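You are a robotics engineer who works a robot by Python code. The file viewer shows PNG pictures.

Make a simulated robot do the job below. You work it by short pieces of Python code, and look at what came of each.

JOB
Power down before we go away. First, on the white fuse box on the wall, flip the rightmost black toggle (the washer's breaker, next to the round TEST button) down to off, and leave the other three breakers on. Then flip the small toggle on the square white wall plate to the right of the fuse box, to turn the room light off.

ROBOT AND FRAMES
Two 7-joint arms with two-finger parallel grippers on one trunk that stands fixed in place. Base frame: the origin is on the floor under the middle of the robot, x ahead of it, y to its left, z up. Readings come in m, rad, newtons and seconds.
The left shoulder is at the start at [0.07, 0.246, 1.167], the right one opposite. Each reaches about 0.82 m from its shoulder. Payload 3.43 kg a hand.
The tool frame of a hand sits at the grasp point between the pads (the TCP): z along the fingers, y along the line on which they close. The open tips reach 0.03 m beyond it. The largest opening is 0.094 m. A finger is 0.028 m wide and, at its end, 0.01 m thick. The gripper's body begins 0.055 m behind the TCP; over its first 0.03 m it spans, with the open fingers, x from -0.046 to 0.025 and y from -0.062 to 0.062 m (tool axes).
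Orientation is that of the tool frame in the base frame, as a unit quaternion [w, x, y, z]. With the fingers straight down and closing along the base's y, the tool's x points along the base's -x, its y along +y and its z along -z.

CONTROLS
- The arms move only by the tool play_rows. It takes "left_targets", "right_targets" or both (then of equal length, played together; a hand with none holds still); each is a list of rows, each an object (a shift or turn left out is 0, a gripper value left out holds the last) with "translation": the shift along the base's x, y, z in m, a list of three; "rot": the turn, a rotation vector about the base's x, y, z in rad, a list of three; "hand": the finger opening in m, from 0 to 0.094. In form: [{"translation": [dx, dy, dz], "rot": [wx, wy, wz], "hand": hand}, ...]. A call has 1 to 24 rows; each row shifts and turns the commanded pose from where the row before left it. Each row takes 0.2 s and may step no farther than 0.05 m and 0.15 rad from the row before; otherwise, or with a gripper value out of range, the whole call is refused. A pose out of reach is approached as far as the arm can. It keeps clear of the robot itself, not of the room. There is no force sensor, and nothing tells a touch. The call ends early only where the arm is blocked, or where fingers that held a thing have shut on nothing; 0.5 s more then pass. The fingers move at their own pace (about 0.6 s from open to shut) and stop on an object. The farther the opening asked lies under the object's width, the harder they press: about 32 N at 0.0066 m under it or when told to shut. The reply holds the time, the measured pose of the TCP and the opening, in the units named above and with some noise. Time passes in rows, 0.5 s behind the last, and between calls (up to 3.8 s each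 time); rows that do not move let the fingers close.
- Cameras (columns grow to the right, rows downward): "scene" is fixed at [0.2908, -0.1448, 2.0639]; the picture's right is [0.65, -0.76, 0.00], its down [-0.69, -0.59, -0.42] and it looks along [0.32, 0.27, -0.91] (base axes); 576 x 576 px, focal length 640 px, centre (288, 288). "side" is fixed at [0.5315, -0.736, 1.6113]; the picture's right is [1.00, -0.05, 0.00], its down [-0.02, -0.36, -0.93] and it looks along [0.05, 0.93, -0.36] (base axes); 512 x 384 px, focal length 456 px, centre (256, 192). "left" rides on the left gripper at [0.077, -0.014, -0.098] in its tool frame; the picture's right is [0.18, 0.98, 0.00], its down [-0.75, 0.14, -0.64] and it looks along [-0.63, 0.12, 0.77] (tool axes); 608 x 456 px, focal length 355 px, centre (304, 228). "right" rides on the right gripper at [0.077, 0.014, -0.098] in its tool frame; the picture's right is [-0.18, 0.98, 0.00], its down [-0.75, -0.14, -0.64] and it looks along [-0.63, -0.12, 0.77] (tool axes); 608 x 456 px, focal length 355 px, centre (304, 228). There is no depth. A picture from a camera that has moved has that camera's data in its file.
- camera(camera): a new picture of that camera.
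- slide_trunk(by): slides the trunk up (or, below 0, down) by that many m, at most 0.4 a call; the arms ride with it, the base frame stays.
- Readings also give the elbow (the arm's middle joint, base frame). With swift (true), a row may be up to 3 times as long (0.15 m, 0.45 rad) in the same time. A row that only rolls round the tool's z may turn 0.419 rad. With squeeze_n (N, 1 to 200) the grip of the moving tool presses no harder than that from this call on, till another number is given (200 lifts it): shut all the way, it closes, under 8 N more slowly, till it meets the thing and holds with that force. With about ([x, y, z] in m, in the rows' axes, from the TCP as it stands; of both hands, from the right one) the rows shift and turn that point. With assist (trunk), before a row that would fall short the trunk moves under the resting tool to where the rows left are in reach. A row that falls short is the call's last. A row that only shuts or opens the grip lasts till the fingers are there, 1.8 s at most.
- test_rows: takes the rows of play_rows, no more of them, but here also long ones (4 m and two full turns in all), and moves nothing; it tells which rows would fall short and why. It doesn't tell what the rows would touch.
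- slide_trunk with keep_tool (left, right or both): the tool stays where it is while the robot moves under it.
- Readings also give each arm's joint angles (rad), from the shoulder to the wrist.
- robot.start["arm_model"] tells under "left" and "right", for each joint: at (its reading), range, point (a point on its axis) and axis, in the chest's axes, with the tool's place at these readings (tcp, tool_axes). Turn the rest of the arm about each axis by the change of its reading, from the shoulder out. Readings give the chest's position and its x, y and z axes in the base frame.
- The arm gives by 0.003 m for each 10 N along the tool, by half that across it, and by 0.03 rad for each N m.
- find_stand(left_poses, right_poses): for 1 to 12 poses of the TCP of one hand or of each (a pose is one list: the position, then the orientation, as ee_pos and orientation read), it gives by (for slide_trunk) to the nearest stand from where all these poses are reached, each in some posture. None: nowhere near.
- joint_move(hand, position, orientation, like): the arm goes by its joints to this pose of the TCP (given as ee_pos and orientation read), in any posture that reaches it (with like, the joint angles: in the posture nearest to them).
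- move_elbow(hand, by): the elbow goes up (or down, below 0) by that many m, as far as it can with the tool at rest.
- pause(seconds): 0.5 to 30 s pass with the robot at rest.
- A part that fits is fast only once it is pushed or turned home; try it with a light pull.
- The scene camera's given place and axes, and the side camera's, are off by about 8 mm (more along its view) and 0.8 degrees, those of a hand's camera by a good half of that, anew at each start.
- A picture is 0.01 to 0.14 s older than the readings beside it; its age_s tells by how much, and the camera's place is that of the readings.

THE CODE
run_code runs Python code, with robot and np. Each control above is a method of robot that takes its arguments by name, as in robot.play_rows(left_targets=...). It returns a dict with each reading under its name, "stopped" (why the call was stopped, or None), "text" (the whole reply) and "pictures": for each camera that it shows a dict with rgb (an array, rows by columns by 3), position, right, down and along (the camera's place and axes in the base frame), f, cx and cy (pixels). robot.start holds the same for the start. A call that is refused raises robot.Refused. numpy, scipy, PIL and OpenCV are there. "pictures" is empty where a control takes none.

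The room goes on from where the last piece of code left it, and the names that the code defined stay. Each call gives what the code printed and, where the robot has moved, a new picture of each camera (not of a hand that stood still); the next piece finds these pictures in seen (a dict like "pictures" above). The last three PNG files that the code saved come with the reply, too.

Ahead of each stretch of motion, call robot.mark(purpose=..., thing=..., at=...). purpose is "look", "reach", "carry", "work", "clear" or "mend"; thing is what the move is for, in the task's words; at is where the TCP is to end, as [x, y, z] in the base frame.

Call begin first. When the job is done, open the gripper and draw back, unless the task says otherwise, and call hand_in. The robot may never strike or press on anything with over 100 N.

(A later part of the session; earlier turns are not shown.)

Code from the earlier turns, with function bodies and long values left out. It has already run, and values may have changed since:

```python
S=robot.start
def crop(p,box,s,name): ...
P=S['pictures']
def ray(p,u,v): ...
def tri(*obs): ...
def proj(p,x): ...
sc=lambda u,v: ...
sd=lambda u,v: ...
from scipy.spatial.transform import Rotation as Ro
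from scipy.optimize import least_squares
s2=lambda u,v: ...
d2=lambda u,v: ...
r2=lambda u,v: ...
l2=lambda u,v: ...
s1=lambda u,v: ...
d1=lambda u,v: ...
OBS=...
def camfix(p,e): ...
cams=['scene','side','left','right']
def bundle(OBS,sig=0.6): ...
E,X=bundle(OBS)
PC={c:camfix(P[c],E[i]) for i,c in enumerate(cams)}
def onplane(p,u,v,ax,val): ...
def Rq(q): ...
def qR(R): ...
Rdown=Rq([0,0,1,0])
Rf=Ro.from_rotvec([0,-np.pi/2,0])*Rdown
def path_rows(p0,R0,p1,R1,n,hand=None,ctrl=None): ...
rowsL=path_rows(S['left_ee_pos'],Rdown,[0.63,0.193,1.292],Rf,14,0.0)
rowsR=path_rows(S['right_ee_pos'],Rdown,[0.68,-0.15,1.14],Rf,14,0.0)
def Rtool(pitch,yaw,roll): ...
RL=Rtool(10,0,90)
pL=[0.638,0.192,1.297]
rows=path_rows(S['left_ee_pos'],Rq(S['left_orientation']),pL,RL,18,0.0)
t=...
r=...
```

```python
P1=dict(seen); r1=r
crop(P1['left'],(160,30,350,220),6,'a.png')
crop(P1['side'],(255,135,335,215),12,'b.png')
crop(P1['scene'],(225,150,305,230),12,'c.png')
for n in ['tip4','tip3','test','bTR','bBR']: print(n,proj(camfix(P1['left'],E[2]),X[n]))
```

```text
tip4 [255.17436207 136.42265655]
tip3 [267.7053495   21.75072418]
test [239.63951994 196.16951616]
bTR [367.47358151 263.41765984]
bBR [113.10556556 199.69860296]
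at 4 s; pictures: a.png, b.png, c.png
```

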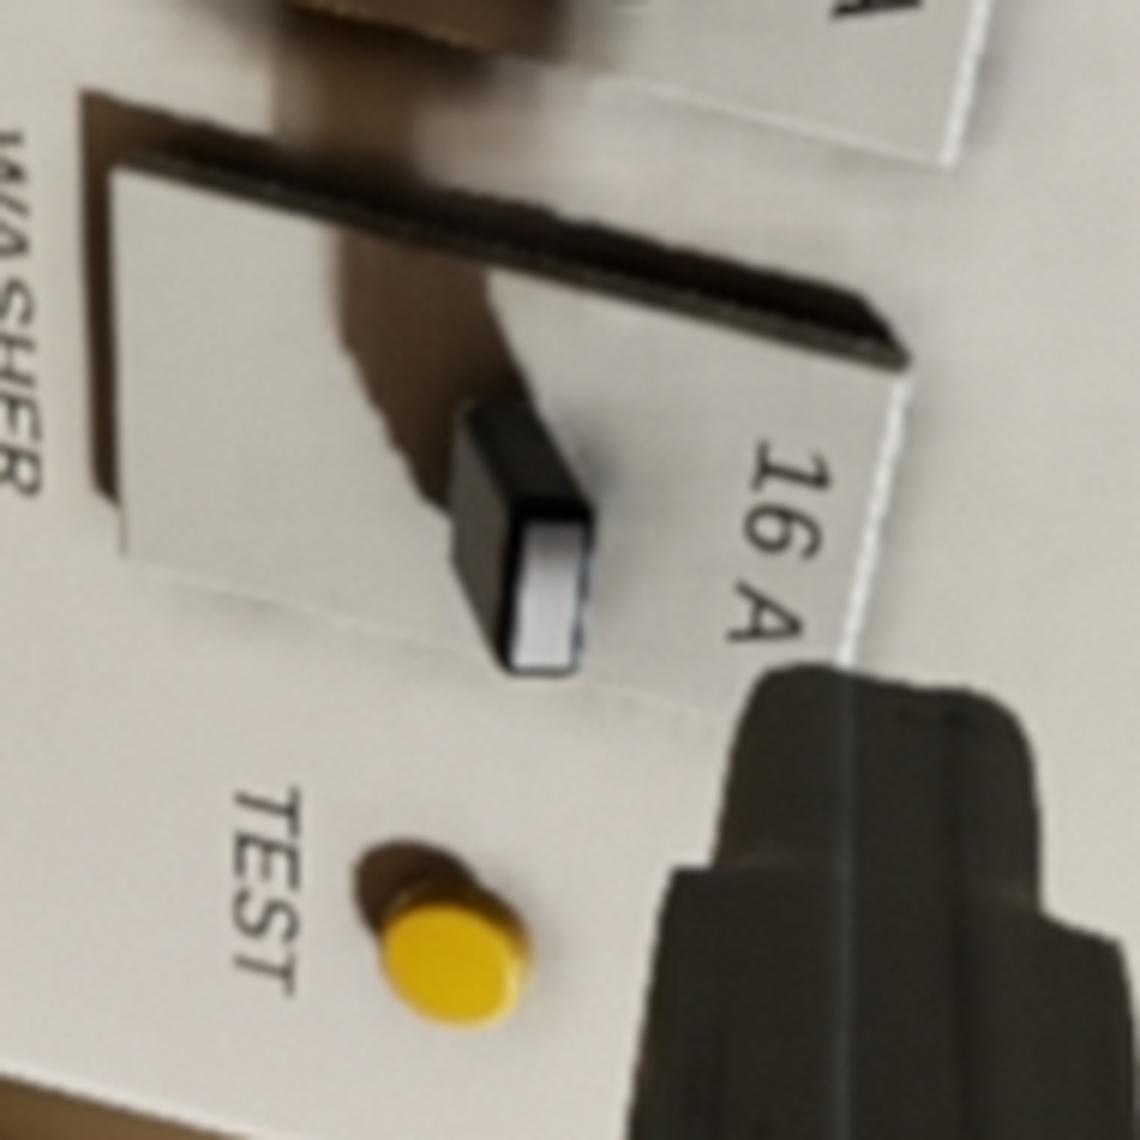

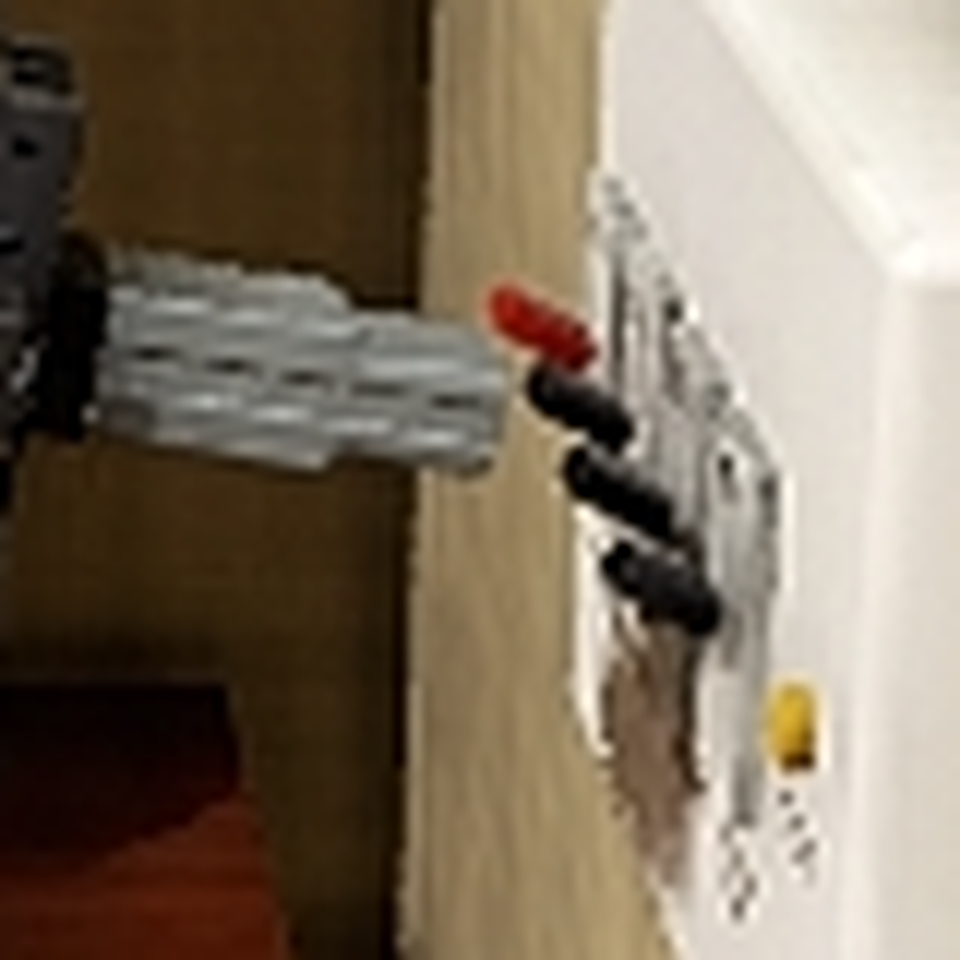

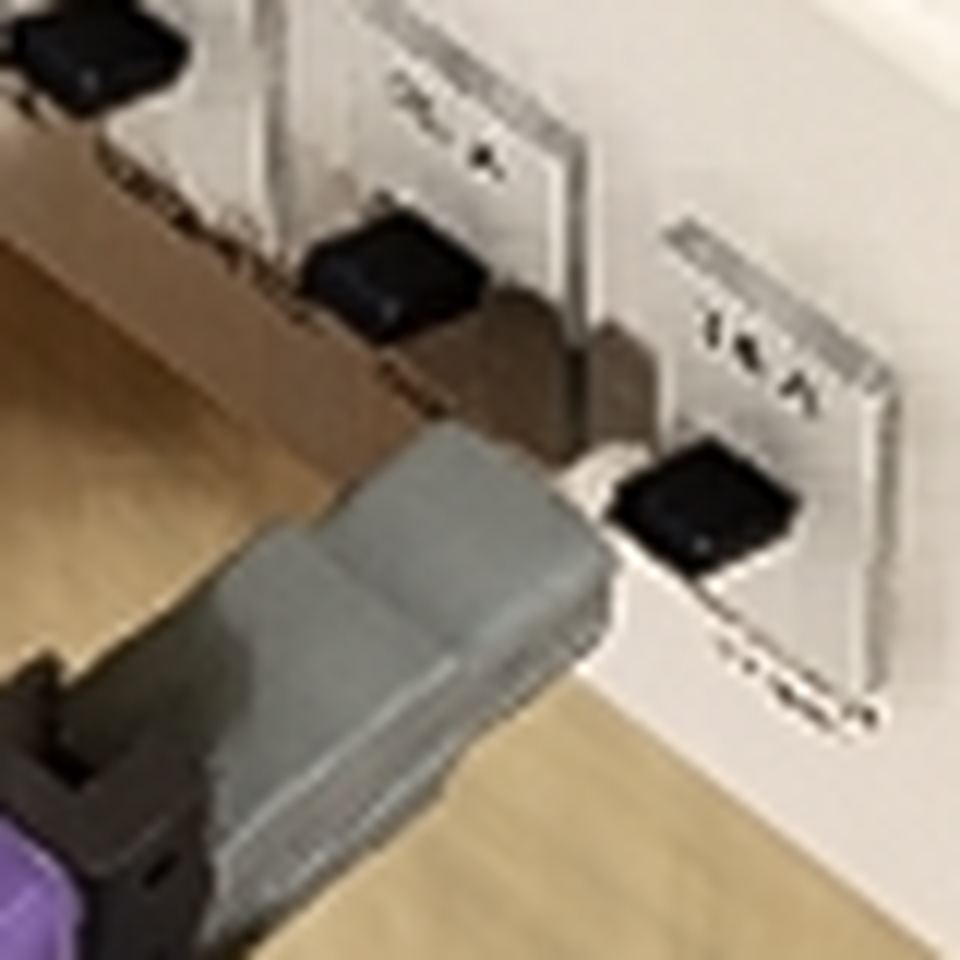

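```python
l3=lambda u,v:('left',P1['left'],160+u/6,30+v/6)
d3=lambda u,v:('side',P1['side'],255+u/12,135+v/12)
s3=lambda u,v:('scene',P1['scene'],225+u/12,150+v/12)
O={k:list(v) for k,v in OBS.items()}
O['tip4'].append(l3(548,595));O['test'].append(l3(452,963))
O['bBR'].append(('left',P1['left'],105,193))
O['mTL']=[l3(905,372),s3(662,238)]
O['mBR']=[l3(126,556),s3(862,695),d3(735,822)]
O['m3TR']=[l3(948,166),s3(566,160)]
def toolpt(r,h,v): return np.array(r[h+'_ee_pos'])+Rq(r[h+'_orientation']).apply(v)
FIX=[(toolpt(r1,'left',[0.013,0,0.029]),l3(900,678),2.0),(toolpt(r1,'left',[-0.013,0,0.03]),d3(508,412),.7),(toolpt(r1,'left',[0,0.009,0.029]),s3(535,478),.8)]
def bundle(OBS,FIX,sig=0.7):
    names=list(OBS)
    X0=np.array([tri(*[o[1:] for o in OBS[n]])[0] for n in names])
    def res(z):
        E=z[:24].reshape(4,6);X=z[24:].reshape(-1,3);r=[]
        for i,c in enumerate(cams):
            k=1 if i<2 else .55
            r+=list(E[i,:3]/(np.array([.005,.005,.008])*k))+list(E[i,3:]/(.008*k))
        for n,x in zip(names,X):
            for c,p,u,v in OBS[n]:
                dist=np.linalg.norm(X0[names.index(n)]-p['position'])
                sg=np.hypot(0.5,p['f']*(0.0025 if n[0]=='b' else 0.0007)/dist)
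                r+=list((proj(camfix(p,E[cams.index(c)]),x)-[u,v])/sg)
        for x,(c,p,u,v),sg in FIX:
            r+=list((proj(camfix(p,E[cams.index(c)]),x)-[u,v])/sg)
        return np.array(r)
    s=least_squares(res,np.r_[np.zeros(24),X0.ravel()])
    C=np.linalg.inv(s.jac.T@s.jac);sdv=np.sqrt(np.diag(C))[24:].reshape(-1,3)
    E=s.x[:24].reshape(4,6);X=dict(zip(names,s.x[24:].reshape(-1,3)))
    print('cost',s.cost);print(E.round(4))
    for n,d in zip(names,sdv):print(n,X[n].round(4),d.round(4),[ (proj(camfix(p,E[cams.index(c)]),X[n])-[u,v]).round(1).tolist() for c,p,u,v in OBS[n]])
    print([(proj(camfix(p,E[cams.index(c)]),x)-[u,v]).round(1) for x,(c,p,u,v),sg in FIX])
    return E,X
E,X=bundle(O,FIX)
CL=camfix(P1['left'],E[2])
xf=np.mean([X[k][0] for k in('mTL','mBR','m3TR')]);print('face',xf)
for nm,uv in dict(rootLlow=(465,403),rootLup=(528,403),rootRlow=(450,550),mBL=(112,167),mTL=(905,372),mBR=(126,556)).items():
    print(nm,onplane(CL,*l3(*uv)[2:],0,xf).round(4))
yl=onplane(CL,*l3(465,403)[2:],0,xf)[1]
for nm,uv in dict(tipLlow=(515,515),tipLup=(594,518)).items(): print(nm,onplane(CL,*l3(*uv)[2:],1,yl).round(4))
print('finger low edge',toolpt(r1,'left',[0,-0.01,0.03]),'up edge',toolpt(r1,'left',[0,0.01,0.03]))
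```

```text
cost 12.084686959734649
[[ 0.0035 -0.0021  0.0029  0.0031  0.0109 -0.0195]
 [-0.0022  0.0037 -0.0013 -0.0031  0.0019  0.0007]
 [ 0.0008  0.0032 -0.0027  0.0025 -0.0027  0.0022]
 [ 0.0019 -0.0021  0.0013  0.0031  0.0029 -0.0006]]
ltip [ 0.747  -0.1486  1.1097] [0.002  0.0018 0.0024] [[0.3, 0.1], [0.1, -0.2], [0.2, 0.2], [0.1, -0.5]]
pTL [ 0.7672 -0.1103  1.1343] [0.0021 0.0018 0.0024] [[-0.1, -0.4], [-0.0, -0.2], [-0.5, -0.2]]
pTR [ 0.7672 -0.1875  1.1348] [0.0022 0.0019 0.0023] [[0.1, -0.3], [-0.4, 0.4], [0.3, -0.1], [-0.2, 0.2]]
pBR [ 0.7666 -0.1876  1.0605] [0.0023 0.002  0.0028] [[-0.1, 0.1], [0.2, 0.0], [0.2, -0.1], [-0.2, 0.0]]
pBL [ 0.7692 -0.1094  1.0572] [0.004  0.002  0.0061] [[0.0, 0.0], [0.0, -0.0]]
test [0.7128 0.1414 1.2496] [0.0011 0.001  0.001 ] [[-0.0, 0.1], [0.1, -0.1], [-0.0, -0.0]]
tip4 [0.6918 0.1946 1.2613] [0.0012 0.0009 0.001 ] [[0.1, 0.3], [0.1, -0.4], [-0.2, -0.2]]
tip3 [0.6918 0.2464 1.2607] [0.0015 0.0019 0.0021] [[-0.0, 0.1], [0.1, -0.0]]
tip2 [0.6924 0.2983 1.26  ] [0.0016 0.0022 0.0022] [[-0.0, 0.0], [0.1, -0.0]]
tip1 [0.6929 0.3506 1.2599] [0.0017 0.0026 0.0024] [[-0.1, 0.1], [0.1, -0.1]]
bTR [0.7206 0.1062 1.3444] [0.0026 0.0033 0.0033] [[0.1, -0.1], [-0.1, 0.1]]
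bBR [0.7205 0.1047 1.1538] [0.0019 0.0016 0.0021] [[0.1, 0.6], [0.5, 0.0], [1.3, -0.5], [1.1, 1.0]]
mTL [0.7117 0.212  1.2845] [0.0014 0.001  0.001 ] [[0.1, -0.1], [0.0, 0.1]]
mBR [0.7124 0.1778 1.2157] [0.0012 0.0009 0.0012] [[-0.2, 0.1], [0.0, -0.1], [0.0, -0.1]]
m3TR [0.7123 0.2281 1.2847] [0.0015 0.001  0.001 ] [[0.2, -0.2], [0.1, 0.2]]
[array([0.3, 1.8]), array([-0.7,  0.9]), array([-0.2, -0.4])]
face 0.7121312453722674
rootLlow [0.7121 0.2002 1.2474]
rootLup [0.7121 0.2015 1.2529]
rootRlow [0.7121 0.1866 1.2469]
mBL [0.7121 0.2124 1.2161]
mTL [0.7121 0.2118 1.2844]
mBR [0.7121 0.178  1.216 ]
tipLlow [0.6923 0.2002 1.258 ]
tipLup [0.6955 0.2002 1.2636]
finger low edge [0.66511191 0.19367485 1.28275019] up edge [0.66857943 0.19371471 1.30244726]
at 4 s; pictures: none, as the robot has not moved
```

```python
T=lambda x,y,z:{'translation':[x,y,z]}
rows=[T(0.012,0.0005,-0.002),T(0.014,0.0005,-0.003),T(0.008,0.0005,-0.003),T(0.0025,0,-0.005),T(0,0,-0.006),T(0,0,-0.006),T(0,0,-0.005),T(0,0,-0.004)]
end=np.array(pL)+np.sum([q['translation'] for q in rows],0)
robot.mark(purpose='work',thing="the washer's breaker (rightmost black toggle)",at=end.tolist())
r=robot.play_rows(left_targets=rows);print(r['text'])
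print('low edge',toolpt(r,'left',[0,-0.01,0.03]))
a=robot.camera(camera='left')['pictures']['left'];b=robot.camera(camera='side')['pictures']['side']
crop(a,(190,60,380,250),5,'a.png');crop(b,(265,140,345,220),10,'b.png')
```

```text
time_s: 6.2
left_ee_pos: [0.6753, 0.1949, 1.2638]
left_orientation: [0.455, 0.541, 0.542, 0.455]
left_width: 0.0
left_joint angles: [2.276, 0.78, 1.08, 1.782, 0.389, 1.014, 2.794]
left_elbow: [0.2498, 0.4308, 1.3039]
right_ee_pos: [0.4483, -0.1972, 1.429]
right_orientation: [0.0, 0.0, 1.0, 0.0]
right_width: 0.0942
right_joint angles: [2.862, 0.133, 0.466, 0.876, 1.597, 2.838, 2.162]
right_elbow: [0.1749, -0.2706, 1.438]
left joints allow a turn about the tool's z of: [4.712, -1.222]
trunk travel left (down, up): [-0.747, 0.093]
chest position: [0.0012, 0.0005, 1.1677]
chest axes: [[1.0, 0.0001, -0.0003], [-0.0001, 1.0, -0.0001], [0.0003, 0.0001, 1.0]]
low edge [0.70312819 0.19491646 1.24878028]
at 6 s; pictures: scene, left, side, a.png, b.png
```

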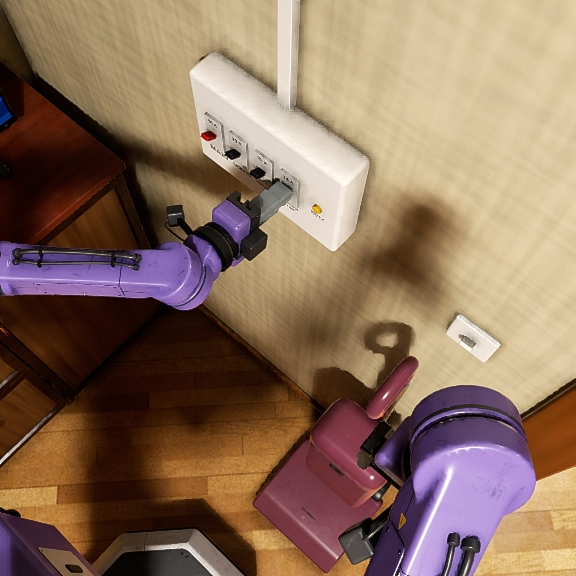

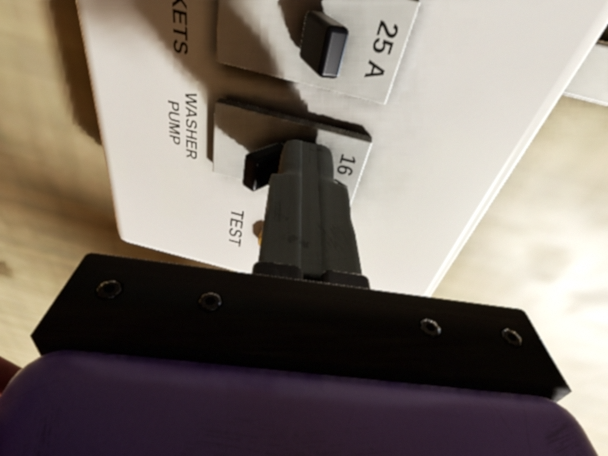

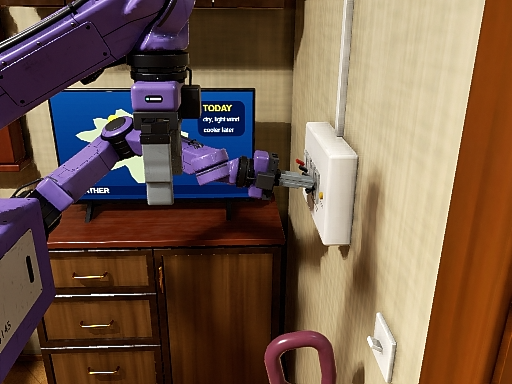

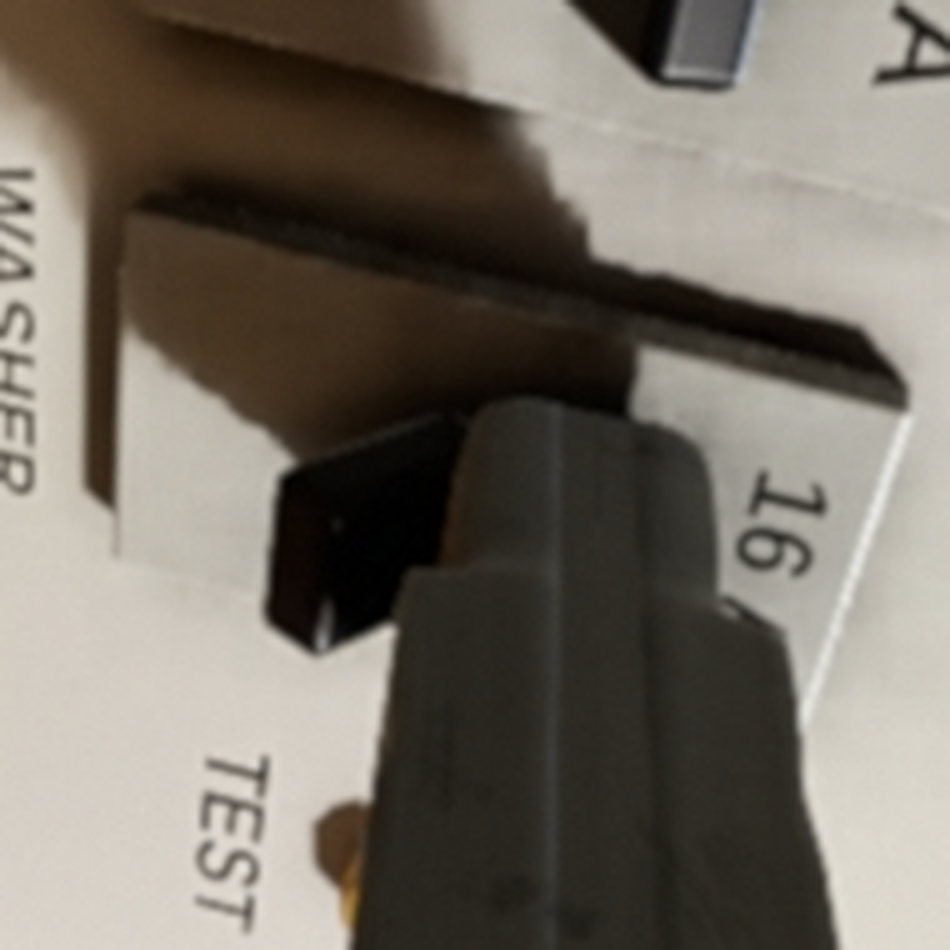

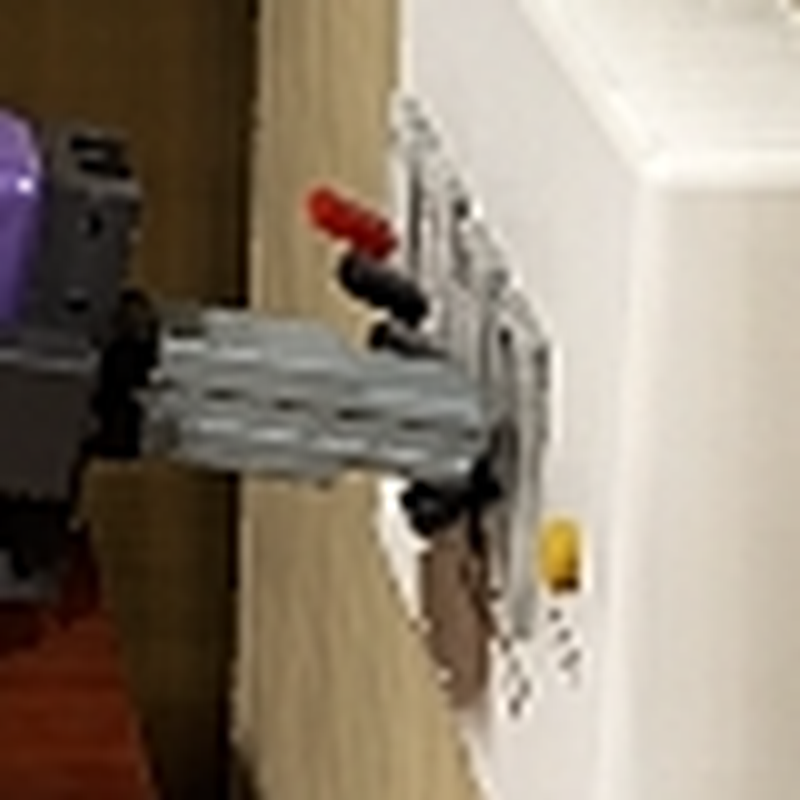

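```python
P2=dict(seen);r2_=r
rows=[T(-0.012,0,0.003),T(-0.025,0,0.004),dict(T(-0.035,0,0.005),hand=0.094),T(-0.035,0,0.005),T(-0.02,0,0.003)]
end=end+np.sum([q['translation'] for q in rows],0)
t=robot.test_rows(left_targets=rows)['text'];print(t)
if t.startswith('every'):
    robot.mark(purpose='clear',thing="the washer's breaker (rightmost black toggle)",at=end.tolist())
    r=robot.play_rows(left_targets=rows);print(r['text'])
PC={c:camfix(P[c],E[i]) for i,c in enumerate(cams)}
for uv in [(305,331),(265,355),(333,355),(280,336),(325,336)]: print('handle outline',onplane(PC['side'],*uv,1,-0.098).round(3))
for uv in [(403,392),(413,374),(385,414),(385,382),(400,364)]: print('handle scene',onplane(PC['scene'],*uv,2,1.07).round(3))
b,_=tri((PC['scene'],258,246),(PC['side'],262,183));print('bump in tool',Rq(r2_['left_orientation']).inv().apply(b-np.array(r2_['left_ee_pos'])),_)
H=np.array([[x,-0.098,z] for x in np.linspace(.585,.69,12) for z in np.linspace(.95,1.075,12)])
for pitch,yaw in((10,20),(12,25),(15,20),(15,25)):
    R=Rtool(pitch,yaw,-90);M=R.as_matrix();sy=-np.sign(M[2,1])
    tcp=np.array([0.758,-0.155,1.097])-R.apply([0.014,sy*0.01,0.03])
    L=R.inv().apply(H-tcp);lo=np.array([-0.05,-0.062,-0.24]);hi=np.array([0.05,0.062,-0.055])
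    d=np.linalg.norm(np.maximum(0,np.maximum(lo-L,L-hi)),axis=1).min()-0.013
    print(pitch,yaw,tcp.round(4),'clear',round(d,3),[ (tcp+R.apply([a,sy*c,0.03])).round(3).tolist() for a in(.014,-.014) for c in(.01,-.01)])
```

```text
every row is in reach
time_s: 7.7
left_ee_pos: [0.5491, 0.1938, 1.2835]
left_orientation: [0.456, 0.541, 0.541, 0.454]
left_width: 0.0935
left_joint angles: [2.515, 1.018, 1.075, 2.229, 0.4, 1.292, 2.695]
left_elbow: [0.1832, 0.4793, 1.2981]
right_ee_pos: [0.4483, -0.1974, 1.429]
right_orientation: [0.0, 0.0, 1.0, 0.0]
right_width: 0.0942
right_joint angles: [2.862, 0.133, 0.466, 0.876, 1.597, 2.838, 2.162]
right_elbow: [0.1774, -0.2664, 1.4367]
left joints allow a turn about the tool's z of: [5.934, -1.222]
trunk travel left (down, up): [-0.747, 0.093]
chest position: [0.0013, 0.0004, 1.1678]
chest axes: [[1.0, 0.0, -0.0004], [0.0, 1.0, 0.0], [0.0004, 0.0, 1.0]]
handle outline [ 0.649 -0.098  1.094]
handle outline [ 0.58  -0.098  1.046]
handle outline [ 0.702 -0.098  1.04 ]
handle outline [ 0.606 -0.098  1.086]
handle outline [ 0.685 -0.098  1.082]
handle scene [ 0.636 -0.117  1.07 ]
handle scene [ 0.671 -0.111  1.07 ]
handle scene [ 0.589 -0.116  1.07 ]
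handle scene [ 0.63  -0.085  1.07 ]
handle scene [ 0.67  -0.085  1.07 ]
bump in tool [-0.04132452 -0.00104607 -0.08178783] [0.0043, 0.0043]
10 20 [ 0.7271 -0.1514  1.1121] clear 0.015 [[0.758, -0.155, 1.097], [0.761, -0.154, 1.117], [0.748, -0.129, 1.097], [0.752, -0.128, 1.117]]
12 25 [ 0.7274 -0.1538  1.113 ] clear 0.025 [[0.758, -0.155, 1.097], [0.762, -0.153, 1.117], [0.746, -0.13, 1.097], [0.75, -0.128, 1.117]]
15 20 [ 0.7284 -0.1509  1.1144] clear 0.016 [[0.758, -0.155, 1.097], [0.763, -0.153, 1.116], [0.748, -0.129, 1.097], [0.753, -0.127, 1.116]]
15 25 [ 0.7282 -0.1535  1.1144] clear 0.026 [[0.758, -0.155, 1.097], [0.763, -0.153, 1.116], [0.746, -0.13, 1.097], [0.751, -0.127, 1.116]]
at 8 s; pictures: scene, left, side
```

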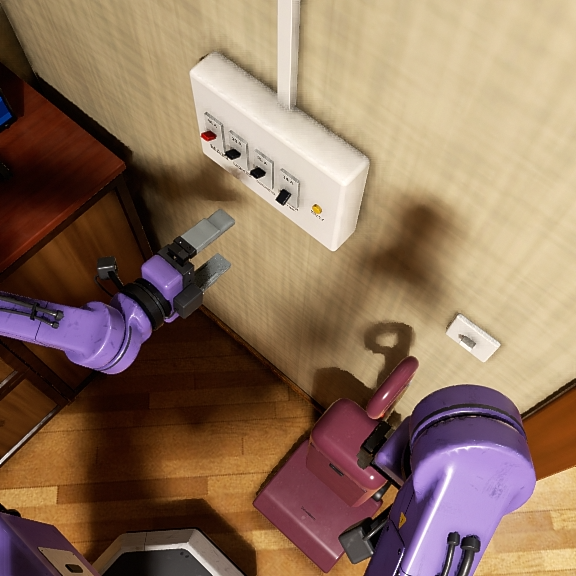

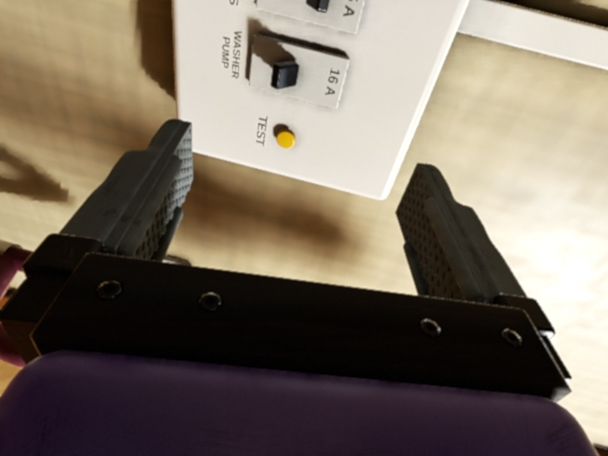

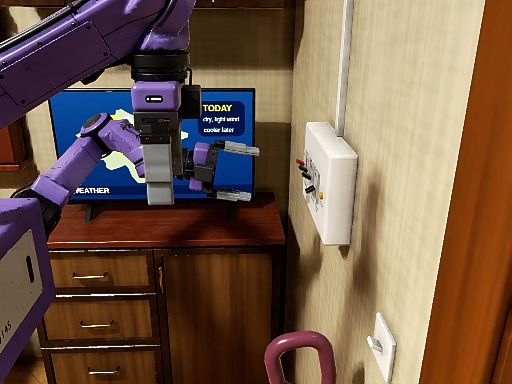

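```python
RR=Rtool(12,25,-90); pR=[0.697,-0.169,1.146]
p0=np.array(r['right_ee_pos']);R0=Rq(r['right_orientation'])
rows=path_rows(p0,R0,pR,RR,18,0.0,ctrl=[0.59,-0.205,1.275])
print(max(np.linalg.norm(q['rot']) for q in rows))
p=p0.copy();R=R0;cl=[]
for q in rows:
    p=p+q['translation'];R=Ro.from_rotvec(q['rot'])*R
    L=R.inv().apply(H+[0,-0.002,0.005]-p);cl.append(np.linalg.norm(np.maximum(0,np.maximum(lo-L,L-hi)),axis=1).min()-0.015)
print(np.round(cl,3))
t=robot.test_rows(right_targets=rows+[T(0.031,0.014,-0.008),T(0,0,-0.028),T(-0.1,-0.05,0.04)])['text'];print(t)
if t.startswith('every') and min(cl)>0.025:
    robot.mark(purpose='reach',thing='the small toggle on the square white wall plate',at=pR)
    r=robot.play_rows(right_targets=rows);print(r['text'])
```

```text
0.15794761420061815
[0.389 0.376 0.36  0.341 0.319 0.294 0.267 0.238 0.209 0.18  0.152 0.126
 0.101 0.078 0.06  0.048 0.042 0.04 ]
every row is in reach
Traceback (most recent call last):
  File "code11", line 14, in <module>
    r=robot.play_rows(right_targets=rows);print(r['text'])
Refused: row 8 steps farther than a row can; nothing moved
at 8 s; pictures: scene, side
```

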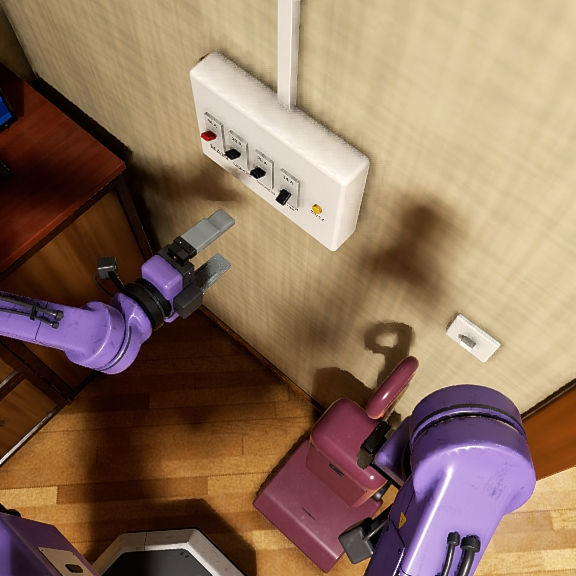

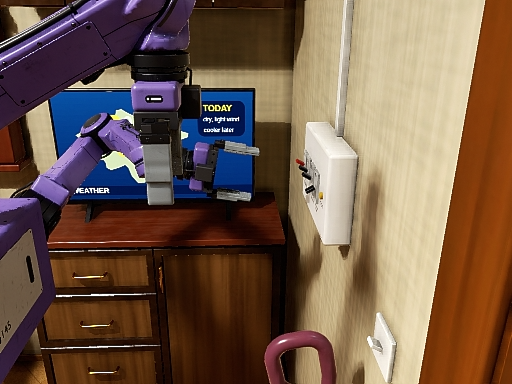

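```python
rows=path_rows(p0,R0,pR,RR,20,0.0,ctrl=[0.59,-0.205,1.275])
t=robot.test_rows(right_targets=rows+[T(0.031,0.014,-0.008),T(0,0,-0.028),T(-0.1,-0.05,0.04)])['text'];print(t)
if t.startswith('every'):
    robot.mark(purpose='reach',thing='the small toggle on the square white wall plate',at=pR)
    r=robot.play_rows(right_targets=rows);print(r['text'])
```

```text
every row is in reach
time_s: 12.2
left_ee_pos: [0.5491, 0.1936, 1.2834]
left_orientation: [0.456, 0.541, 0.541, 0.454]
left_width: 0.0935
left_joint angles: [2.513, 1.018, 1.073, 2.231, 0.398, 1.292, 2.697]
left_elbow: [0.185, 0.4773, 1.3015]
right_ee_pos: [0.6972, -0.169, 1.1458]
right_orientation: [-0.53, 0.654, -0.42, 0.338]
right_width: 0.0001
right_joint angles: [1.859, 0.901, 1.257, 1.7, 0.398, 0.391, 2.765]
right_elbow: [0.2639, -0.4571, 1.2171]
right joints allow a turn about the tool's z of: [1.396, -5.76]
trunk travel left (down, up): [-0.747, 0.093]
chest position: [0.0, 0.0001, 1.1694]
chest axes: [[1.0, 0.0, -0.0004], [0.0, 1.0, 0.0002], [0.0004, -0.0002, 1.0]]
at 12 s; pictures: scene, right, side
```

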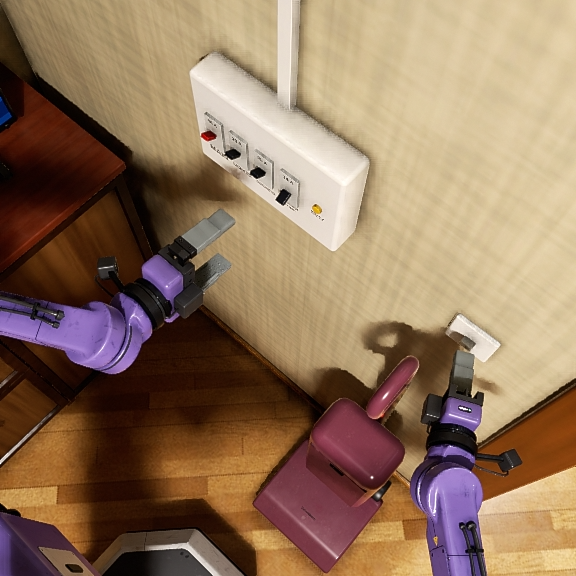

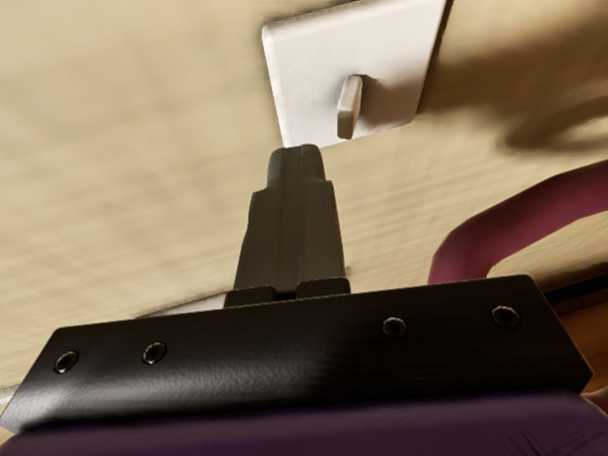

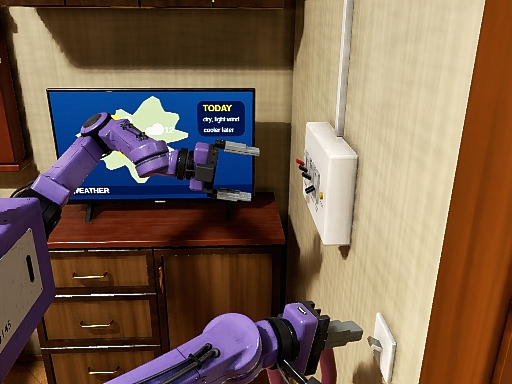

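```python
P3=dict(seen); r3=r
crop(P3['right'],(250,0,460,190),5,'a.png')
crop(P3['side'],(325,304,405,384),12,'b.png')
crop(P3['scene'],(430,305,510,385),12,'c.png')
for n in ['ltip','pTL','pTR','pBL','pBR']: print(n,(proj(camfix(P3['right'],E[3]),X[n])-[250,0])*5)
for v in ([.013,0,.029],[0,-.009,.029]):
    x=toolpt(r3,'right',v);print(x,(proj(camfix(P3['right'],E[3]),x)-[250,0])*5,(proj(PC['side'],x)-[325,304])*12,(proj(PC['scene'],x)-[430,305])*12)
```

```text
ltip [493.05425098 655.02786665]
pTL [225.43195813 805.39369882]
pTR [117.12189008 206.13422852]
pBL [842.45583085 625.7969841 ]
pBR [1024.09768274  -24.46645797]
[ 0.72838853 -0.16892899  1.13969505] [208.17078118 755.83050538] [463.00124307 371.42970605] [541.35663444 625.78388059]
[ 0.72467187 -0.15635843  1.14853628] [133.10528133 914.50140794] [414.72885617 254.6416779 ] [461.76046855 561.69670439]
at 12 s; pictures: a.png, b.png, c.png
```

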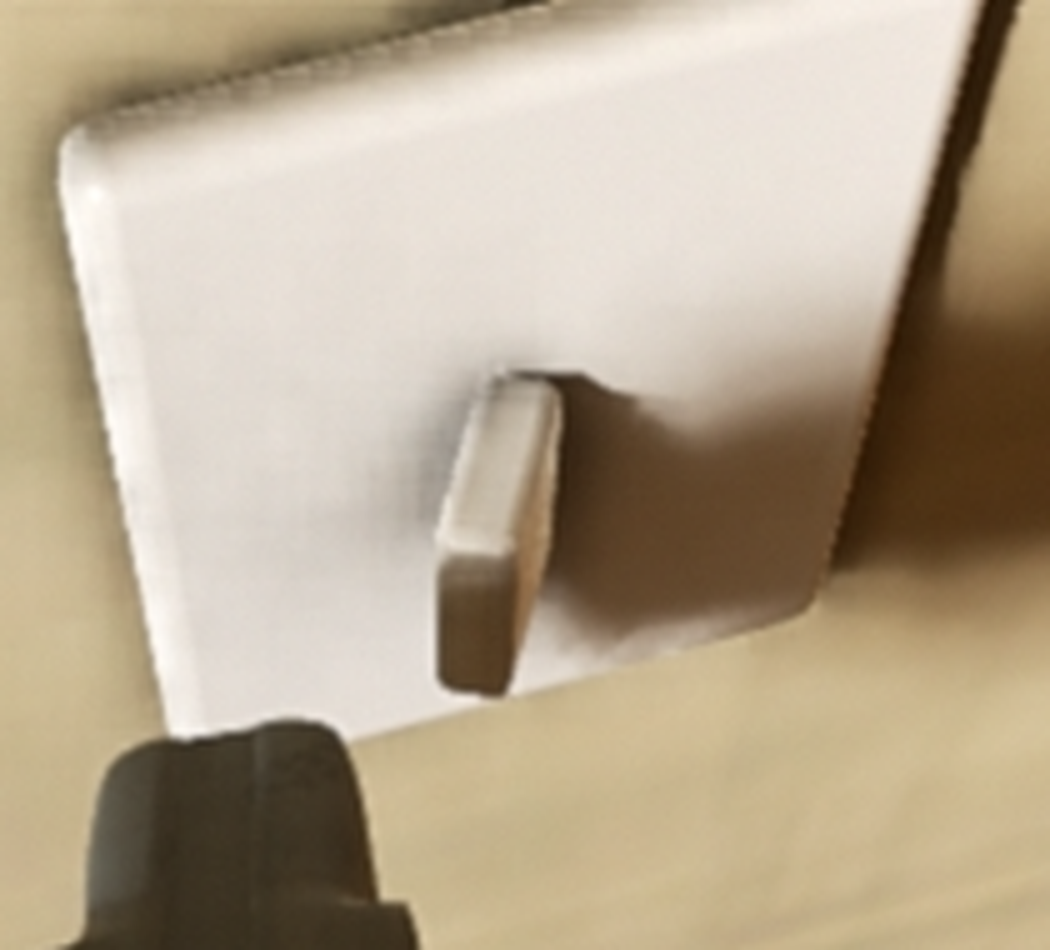

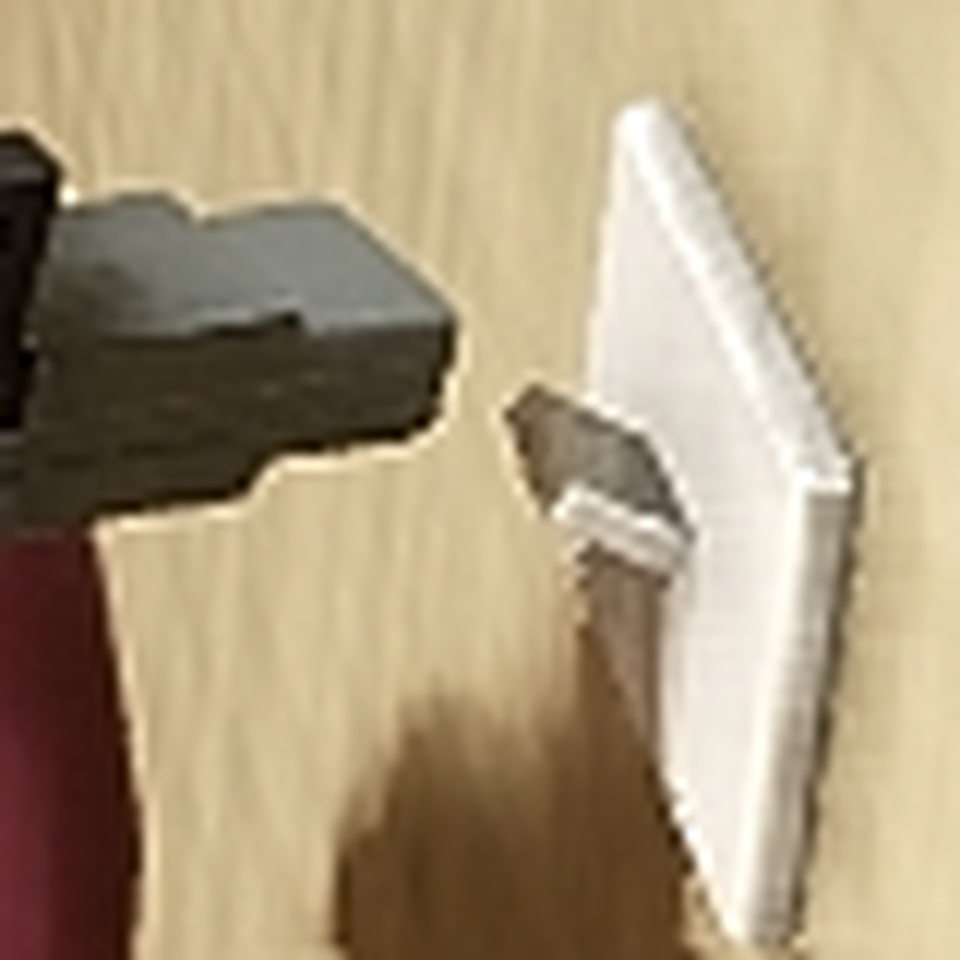

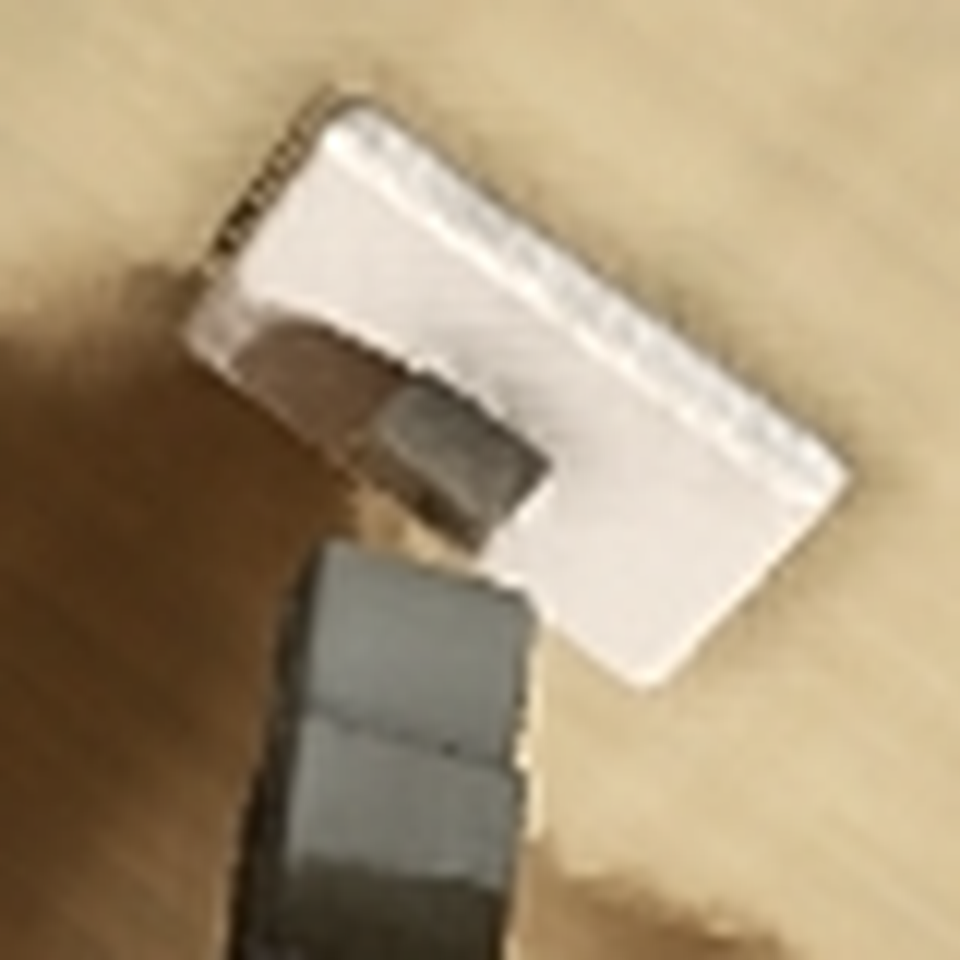

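```python
r4=lambda u,v:('right',P3['right'],250+u/5,v/5)
d4=lambda u,v:('side',P3['side'],325+u/12,304+v/12)
s4=lambda u,v:('scene',P3['scene'],430+u/12,305+v/12)
O2={k:list(v) for k,v in O.items()}
O2['ltip'].append(r4(475,622));O2['pTR'].append(r4(92,200));O2['pBL'].append(r4(818,608))
O2['ltipTR']=[r4(440,540),d4(575,488),s4(495,520)]
O2['lrootR']=[r4(525,380),d4(688,555)]
FIX2=FIX+[(toolpt(r3,'right',[.013,0,.0295]),r4(222,732),2.5),(toolpt(r3,'right',[.013,0,.0295]),d4(450,372),.6),(toolpt(r3,'right',[0,-.009,.029]),s4(432,572),.8)]
E2,X2=bundle(O2,FIX2)
print('low right corner',toolpt(r3,'right',[.014,.01,.03]),'up right',toolpt(r3,'right',[.014,-.01,.03]))
```

```text
cost 17.40699355955343
[[ 0.004  -0.0022  0.0004  0.0027  0.0116 -0.0249]
 [-0.0008  0.0026 -0.0013 -0.005   0.0008 -0.005 ]
 [ 0.0014  0.003  -0.0031  0.0003 -0.005  -0.0005]
 [ 0.0018 -0.0003 -0.0019  0.0023  0.001   0.0003]]
ltip [ 0.7489 -0.1498  1.111 ] [0.0009 0.0009 0.001 ] [[0.3, 0.0], [0.2, 0.0], [-0.0, 0.2], [0.2, -0.4], [-0.1, 0.5]]
pTL [ 0.7686 -0.1113  1.136 ] [0.0012 0.0011 0.0015] [[-0.1, -0.5], [0.0, -0.3], [-0.6, -0.4]]
pTR [ 0.7683 -0.1882  1.1371] [0.001  0.0009 0.0009] [[-0.3, -0.3], [-0.7, 0.1], [0.5, -0.1], [-0.3, 0.3], [0.1, -1.4]]
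pBR [ 0.7684 -0.1888  1.0622] [0.0011 0.001  0.0014] [[-0.3, 0.0], [0.1, 0.2], [0.2, 0.0], [-0.2, 0.1]]
pBL [ 0.7703 -0.1105  1.0596] [0.0012 0.0012 0.0014] [[-0.1, -0.0], [-0.1, 0.1], [0.0, 0.0]]
test [0.7132 0.1409 1.2496] [0.001  0.0009 0.0009] [[-0.1, 0.3], [0.1, -0.0], [0.2, -0.2]]
tip4 [0.692  0.1943 1.2612] [0.0011 0.0009 0.0009] [[0.1, 0.3], [0.1, -0.4], [-0.3, -0.2]]
tip3 [0.6919 0.2463 1.2603] [0.0015 0.0019 0.0021] [[-0.0, 0.1], [0.1, -0.0]]
tip2 [0.6923 0.2984 1.2595] [0.0016 0.0021 0.0022] [[-0.0, 0.0], [0.0, -0.0]]
tip1 [0.6926 0.3509 1.2591] [0.0017 0.0025 0.0024] [[-0.0, 0.0], [0.1, -0.0]]
bTR [0.7208 0.106  1.3447] [0.0025 0.0033 0.0032] [[-0.0, 0.0], [0.0, -0.0]]
bBR [0.7212 0.104  1.1537] [0.0018 0.0016 0.002 ] [[0.0, 0.7], [0.4, 0.2], [1.2, -1.1], [2.4, 0.3]]
mTL [0.7118 0.2119 1.2845] [0.0014 0.001  0.001 ] [[0.1, -0.1], [0.0, 0.0]]
mBR [0.7128 0.1773 1.2155] [0.0011 0.0009 0.001 ] [[0.0, -0.0], [0.0, 0.0], [-0.0, 0.0]]
m3TR [0.7124 0.228  1.2847] [0.0015 0.001  0.001 ] [[0.2, -0.2], [0.1, 0.2]]
ltipTR [ 0.7513 -0.1588  1.1132] [0.001  0.0012 0.0011] [[0.9, 0.3], [0.3, -0.5], [0.3, 0.3]]
lrootR [ 0.7677 -0.1589  1.1   ] [0.0017 0.002  0.0014] [[-0.1, 0.3], [0.1, 0.2]]
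[array([-0.1,  1.8]), array([-0.7,  0.7]), array([-0.5, -0.5]), array([-1.4,  1.2]), array([0. , 0.3]), array([ 0.9, -0.3])]
low right corner [ 0.72778256 -0.1702749   1.12970398] up right [ 0.73160699 -0.16858045  1.14926166]
at 12 s; pictures: none, as the robot has not moved
```

```python
rows=[T(0.010,0.005,-0.002),T(0.012,0.006,-0.002),T(0.008,0.004,-0.003),T(0.002,0,-0.004),T(0,0,-0.006),T(0,0,-0.006),T(0,0,-0.005),T(0,0,-0.004)]
endR=np.array(pR)+np.sum([q['translation'] for q in rows],0)
robot.mark(purpose='work',thing='the small toggle on the square white wall plate',at=endR.tolist())
r=robot.play_rows(right_targets=rows);print(r['text'])
print('low right corner',toolpt(r,'right',[.014,.01,.03]))
a=robot.camera(camera='right')['pictures']['right'];b=robot.camera(camera='side')['pictures']['side']
crop(a,(220,50,410,240),5,'a.png');crop(b,(325,304,405,384),10,'b.png')
```

```text
time_s: 14.1
left_ee_pos: [0.549, 0.1938, 1.2834]
left_orientation: [0.456, 0.541, 0.541, 0.454]
left_width: 0.0935
left_joint angles: [2.513, 1.018, 1.075, 2.231, 0.398, 1.292, 2.695]
left_elbow: [0.1845, 0.4784, 1.3015]
right_ee_pos: [0.7292, -0.1532, 1.1153]
right_orientation: [-0.531, 0.654, -0.42, 0.338]
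right_width: 0.0001
right_joint angles: [1.614, 0.799, 1.475, 1.538, 0.407, 0.382, 2.618]
right_elbow: [0.2914, -0.4309, 1.1739]
right joints allow a turn about the tool's z of: [1.396, -5.934]
trunk travel left (down, up): [-0.747, 0.093]
chest position: [-0.0002, 0.0002, 1.1689]
chest axes: [[1.0, 0.0, -0.0003], [0.0, 1.0, 0.0001], [0.0003, -0.0001, 1.0]]
low right corner [ 0.75979692 -0.15443318  1.09922805]
at 14 s; pictures: scene, right, side, a.png, b.png
```

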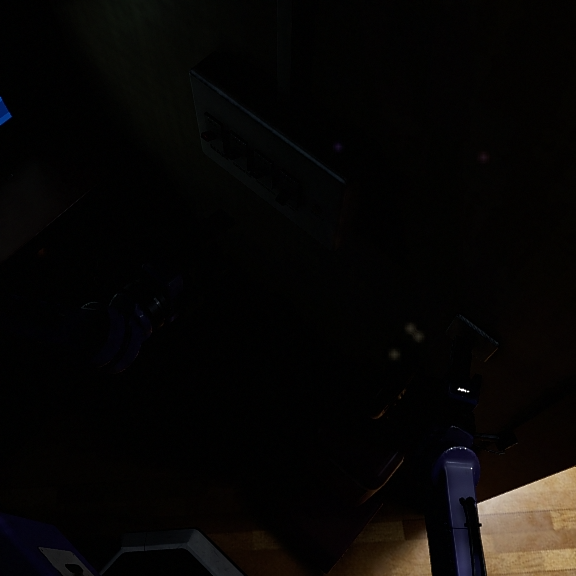

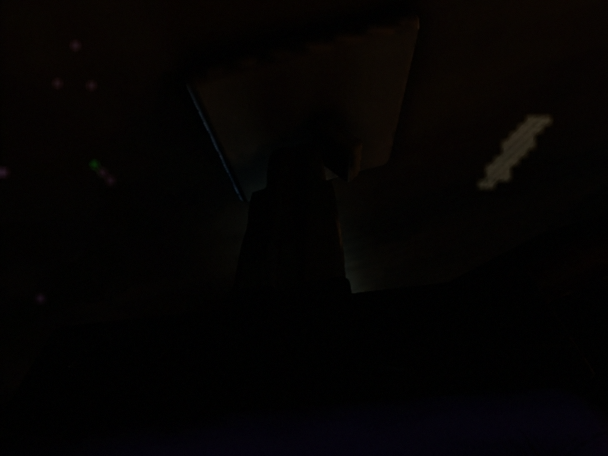

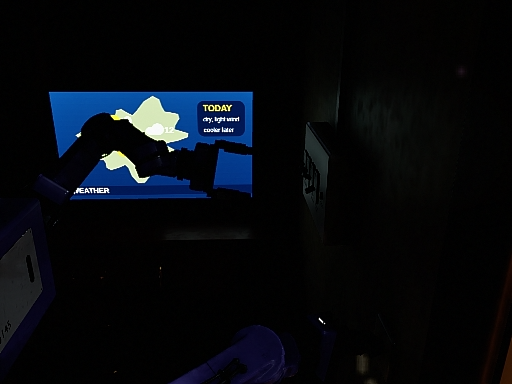

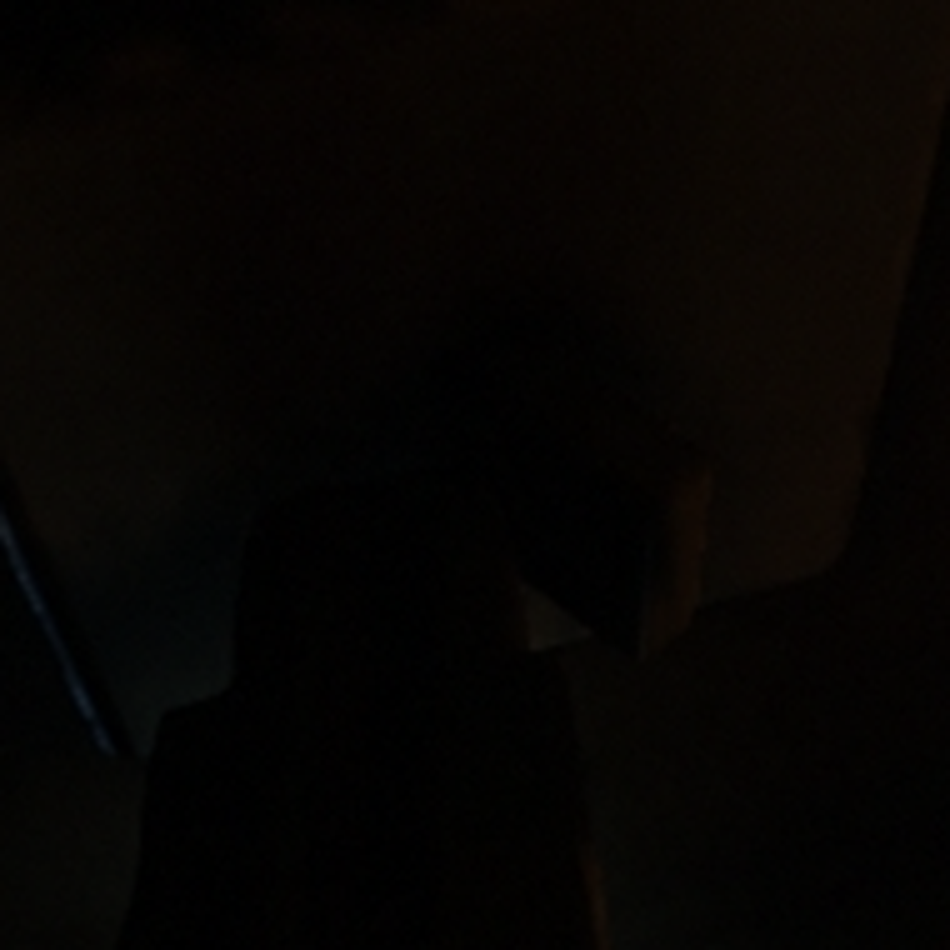

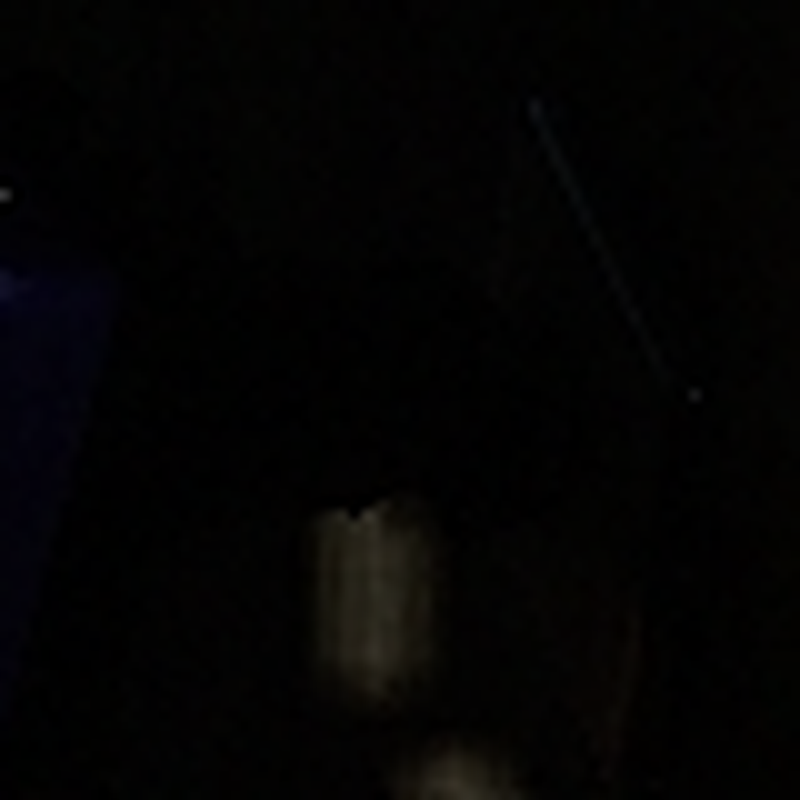

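```python
rows=[T(-0.011,-0.005,0.006),T(-0.022,-0.011,0.016),dict(T(-0.03,-0.015,0.025),hand=0.094),T(-0.03,-0.015,0.025),T(-0.018,-0.008,0.014)]
endR=endR+np.sum([q['translation'] for q in rows],0)
t=robot.test_rows(right_targets=rows)['text'];print(t)
if t.startswith('every'):
    robot.mark(purpose='clear',thing='the small toggle on the square white wall plate',at=endR.tolist())
    r=robot.play_rows(right_targets=rows);print(r['text'])
def bright(c,n=6):
    a=np.mean([np.array(robot.camera(camera=c)['pictures'][c]['rgb'],float) for _ in range(n)],0)
    return {'rgb':(255*np.clip(a/30,0,1)**0.7).astype(np.uint8)}
crop(bright('scene'),(150,30,550,576),2,'a.png');crop(bright('side'),(270,110,380,260),6,'b.png');crop(bright('right'),(0,0,608,456),1,'c.png')
```

```text
every row is in reach
time_s: 15.7
left_ee_pos: [0.5489, 0.1941, 1.2835]
left_orientation: [0.456, 0.541, 0.541, 0.454]
left_width: 0.0935
left_joint angles: [2.515, 1.018, 1.075, 2.231, 0.398, 1.292, 2.695]
left_elbow: [0.1845, 0.4784, 1.3015]
right_ee_pos: [0.6186, -0.207, 1.199]
right_orientation: [-0.532, 0.655, -0.417, 0.337]
right_width: 0.0936
right_joint angles: [1.916, 1.196, 1.389, 2.0, 0.71, 0.527, 2.36]
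right_elbow: [0.1953, -0.5062, 1.2087]
right joints allow a turn about the tool's z of: [1.222, -6.283]
trunk travel left (down, up): [-0.747, 0.093]
chest position: [-0.0001, 0.0004, 1.169]
chest axes: [[1.0, 0.0001, -0.0004], [-0.0001, 1.0, -0.0001], [0.0004, 0.0001, 1.0]]
at 16 s; pictures: scene, right, side, a.png, b.png, c.png
```

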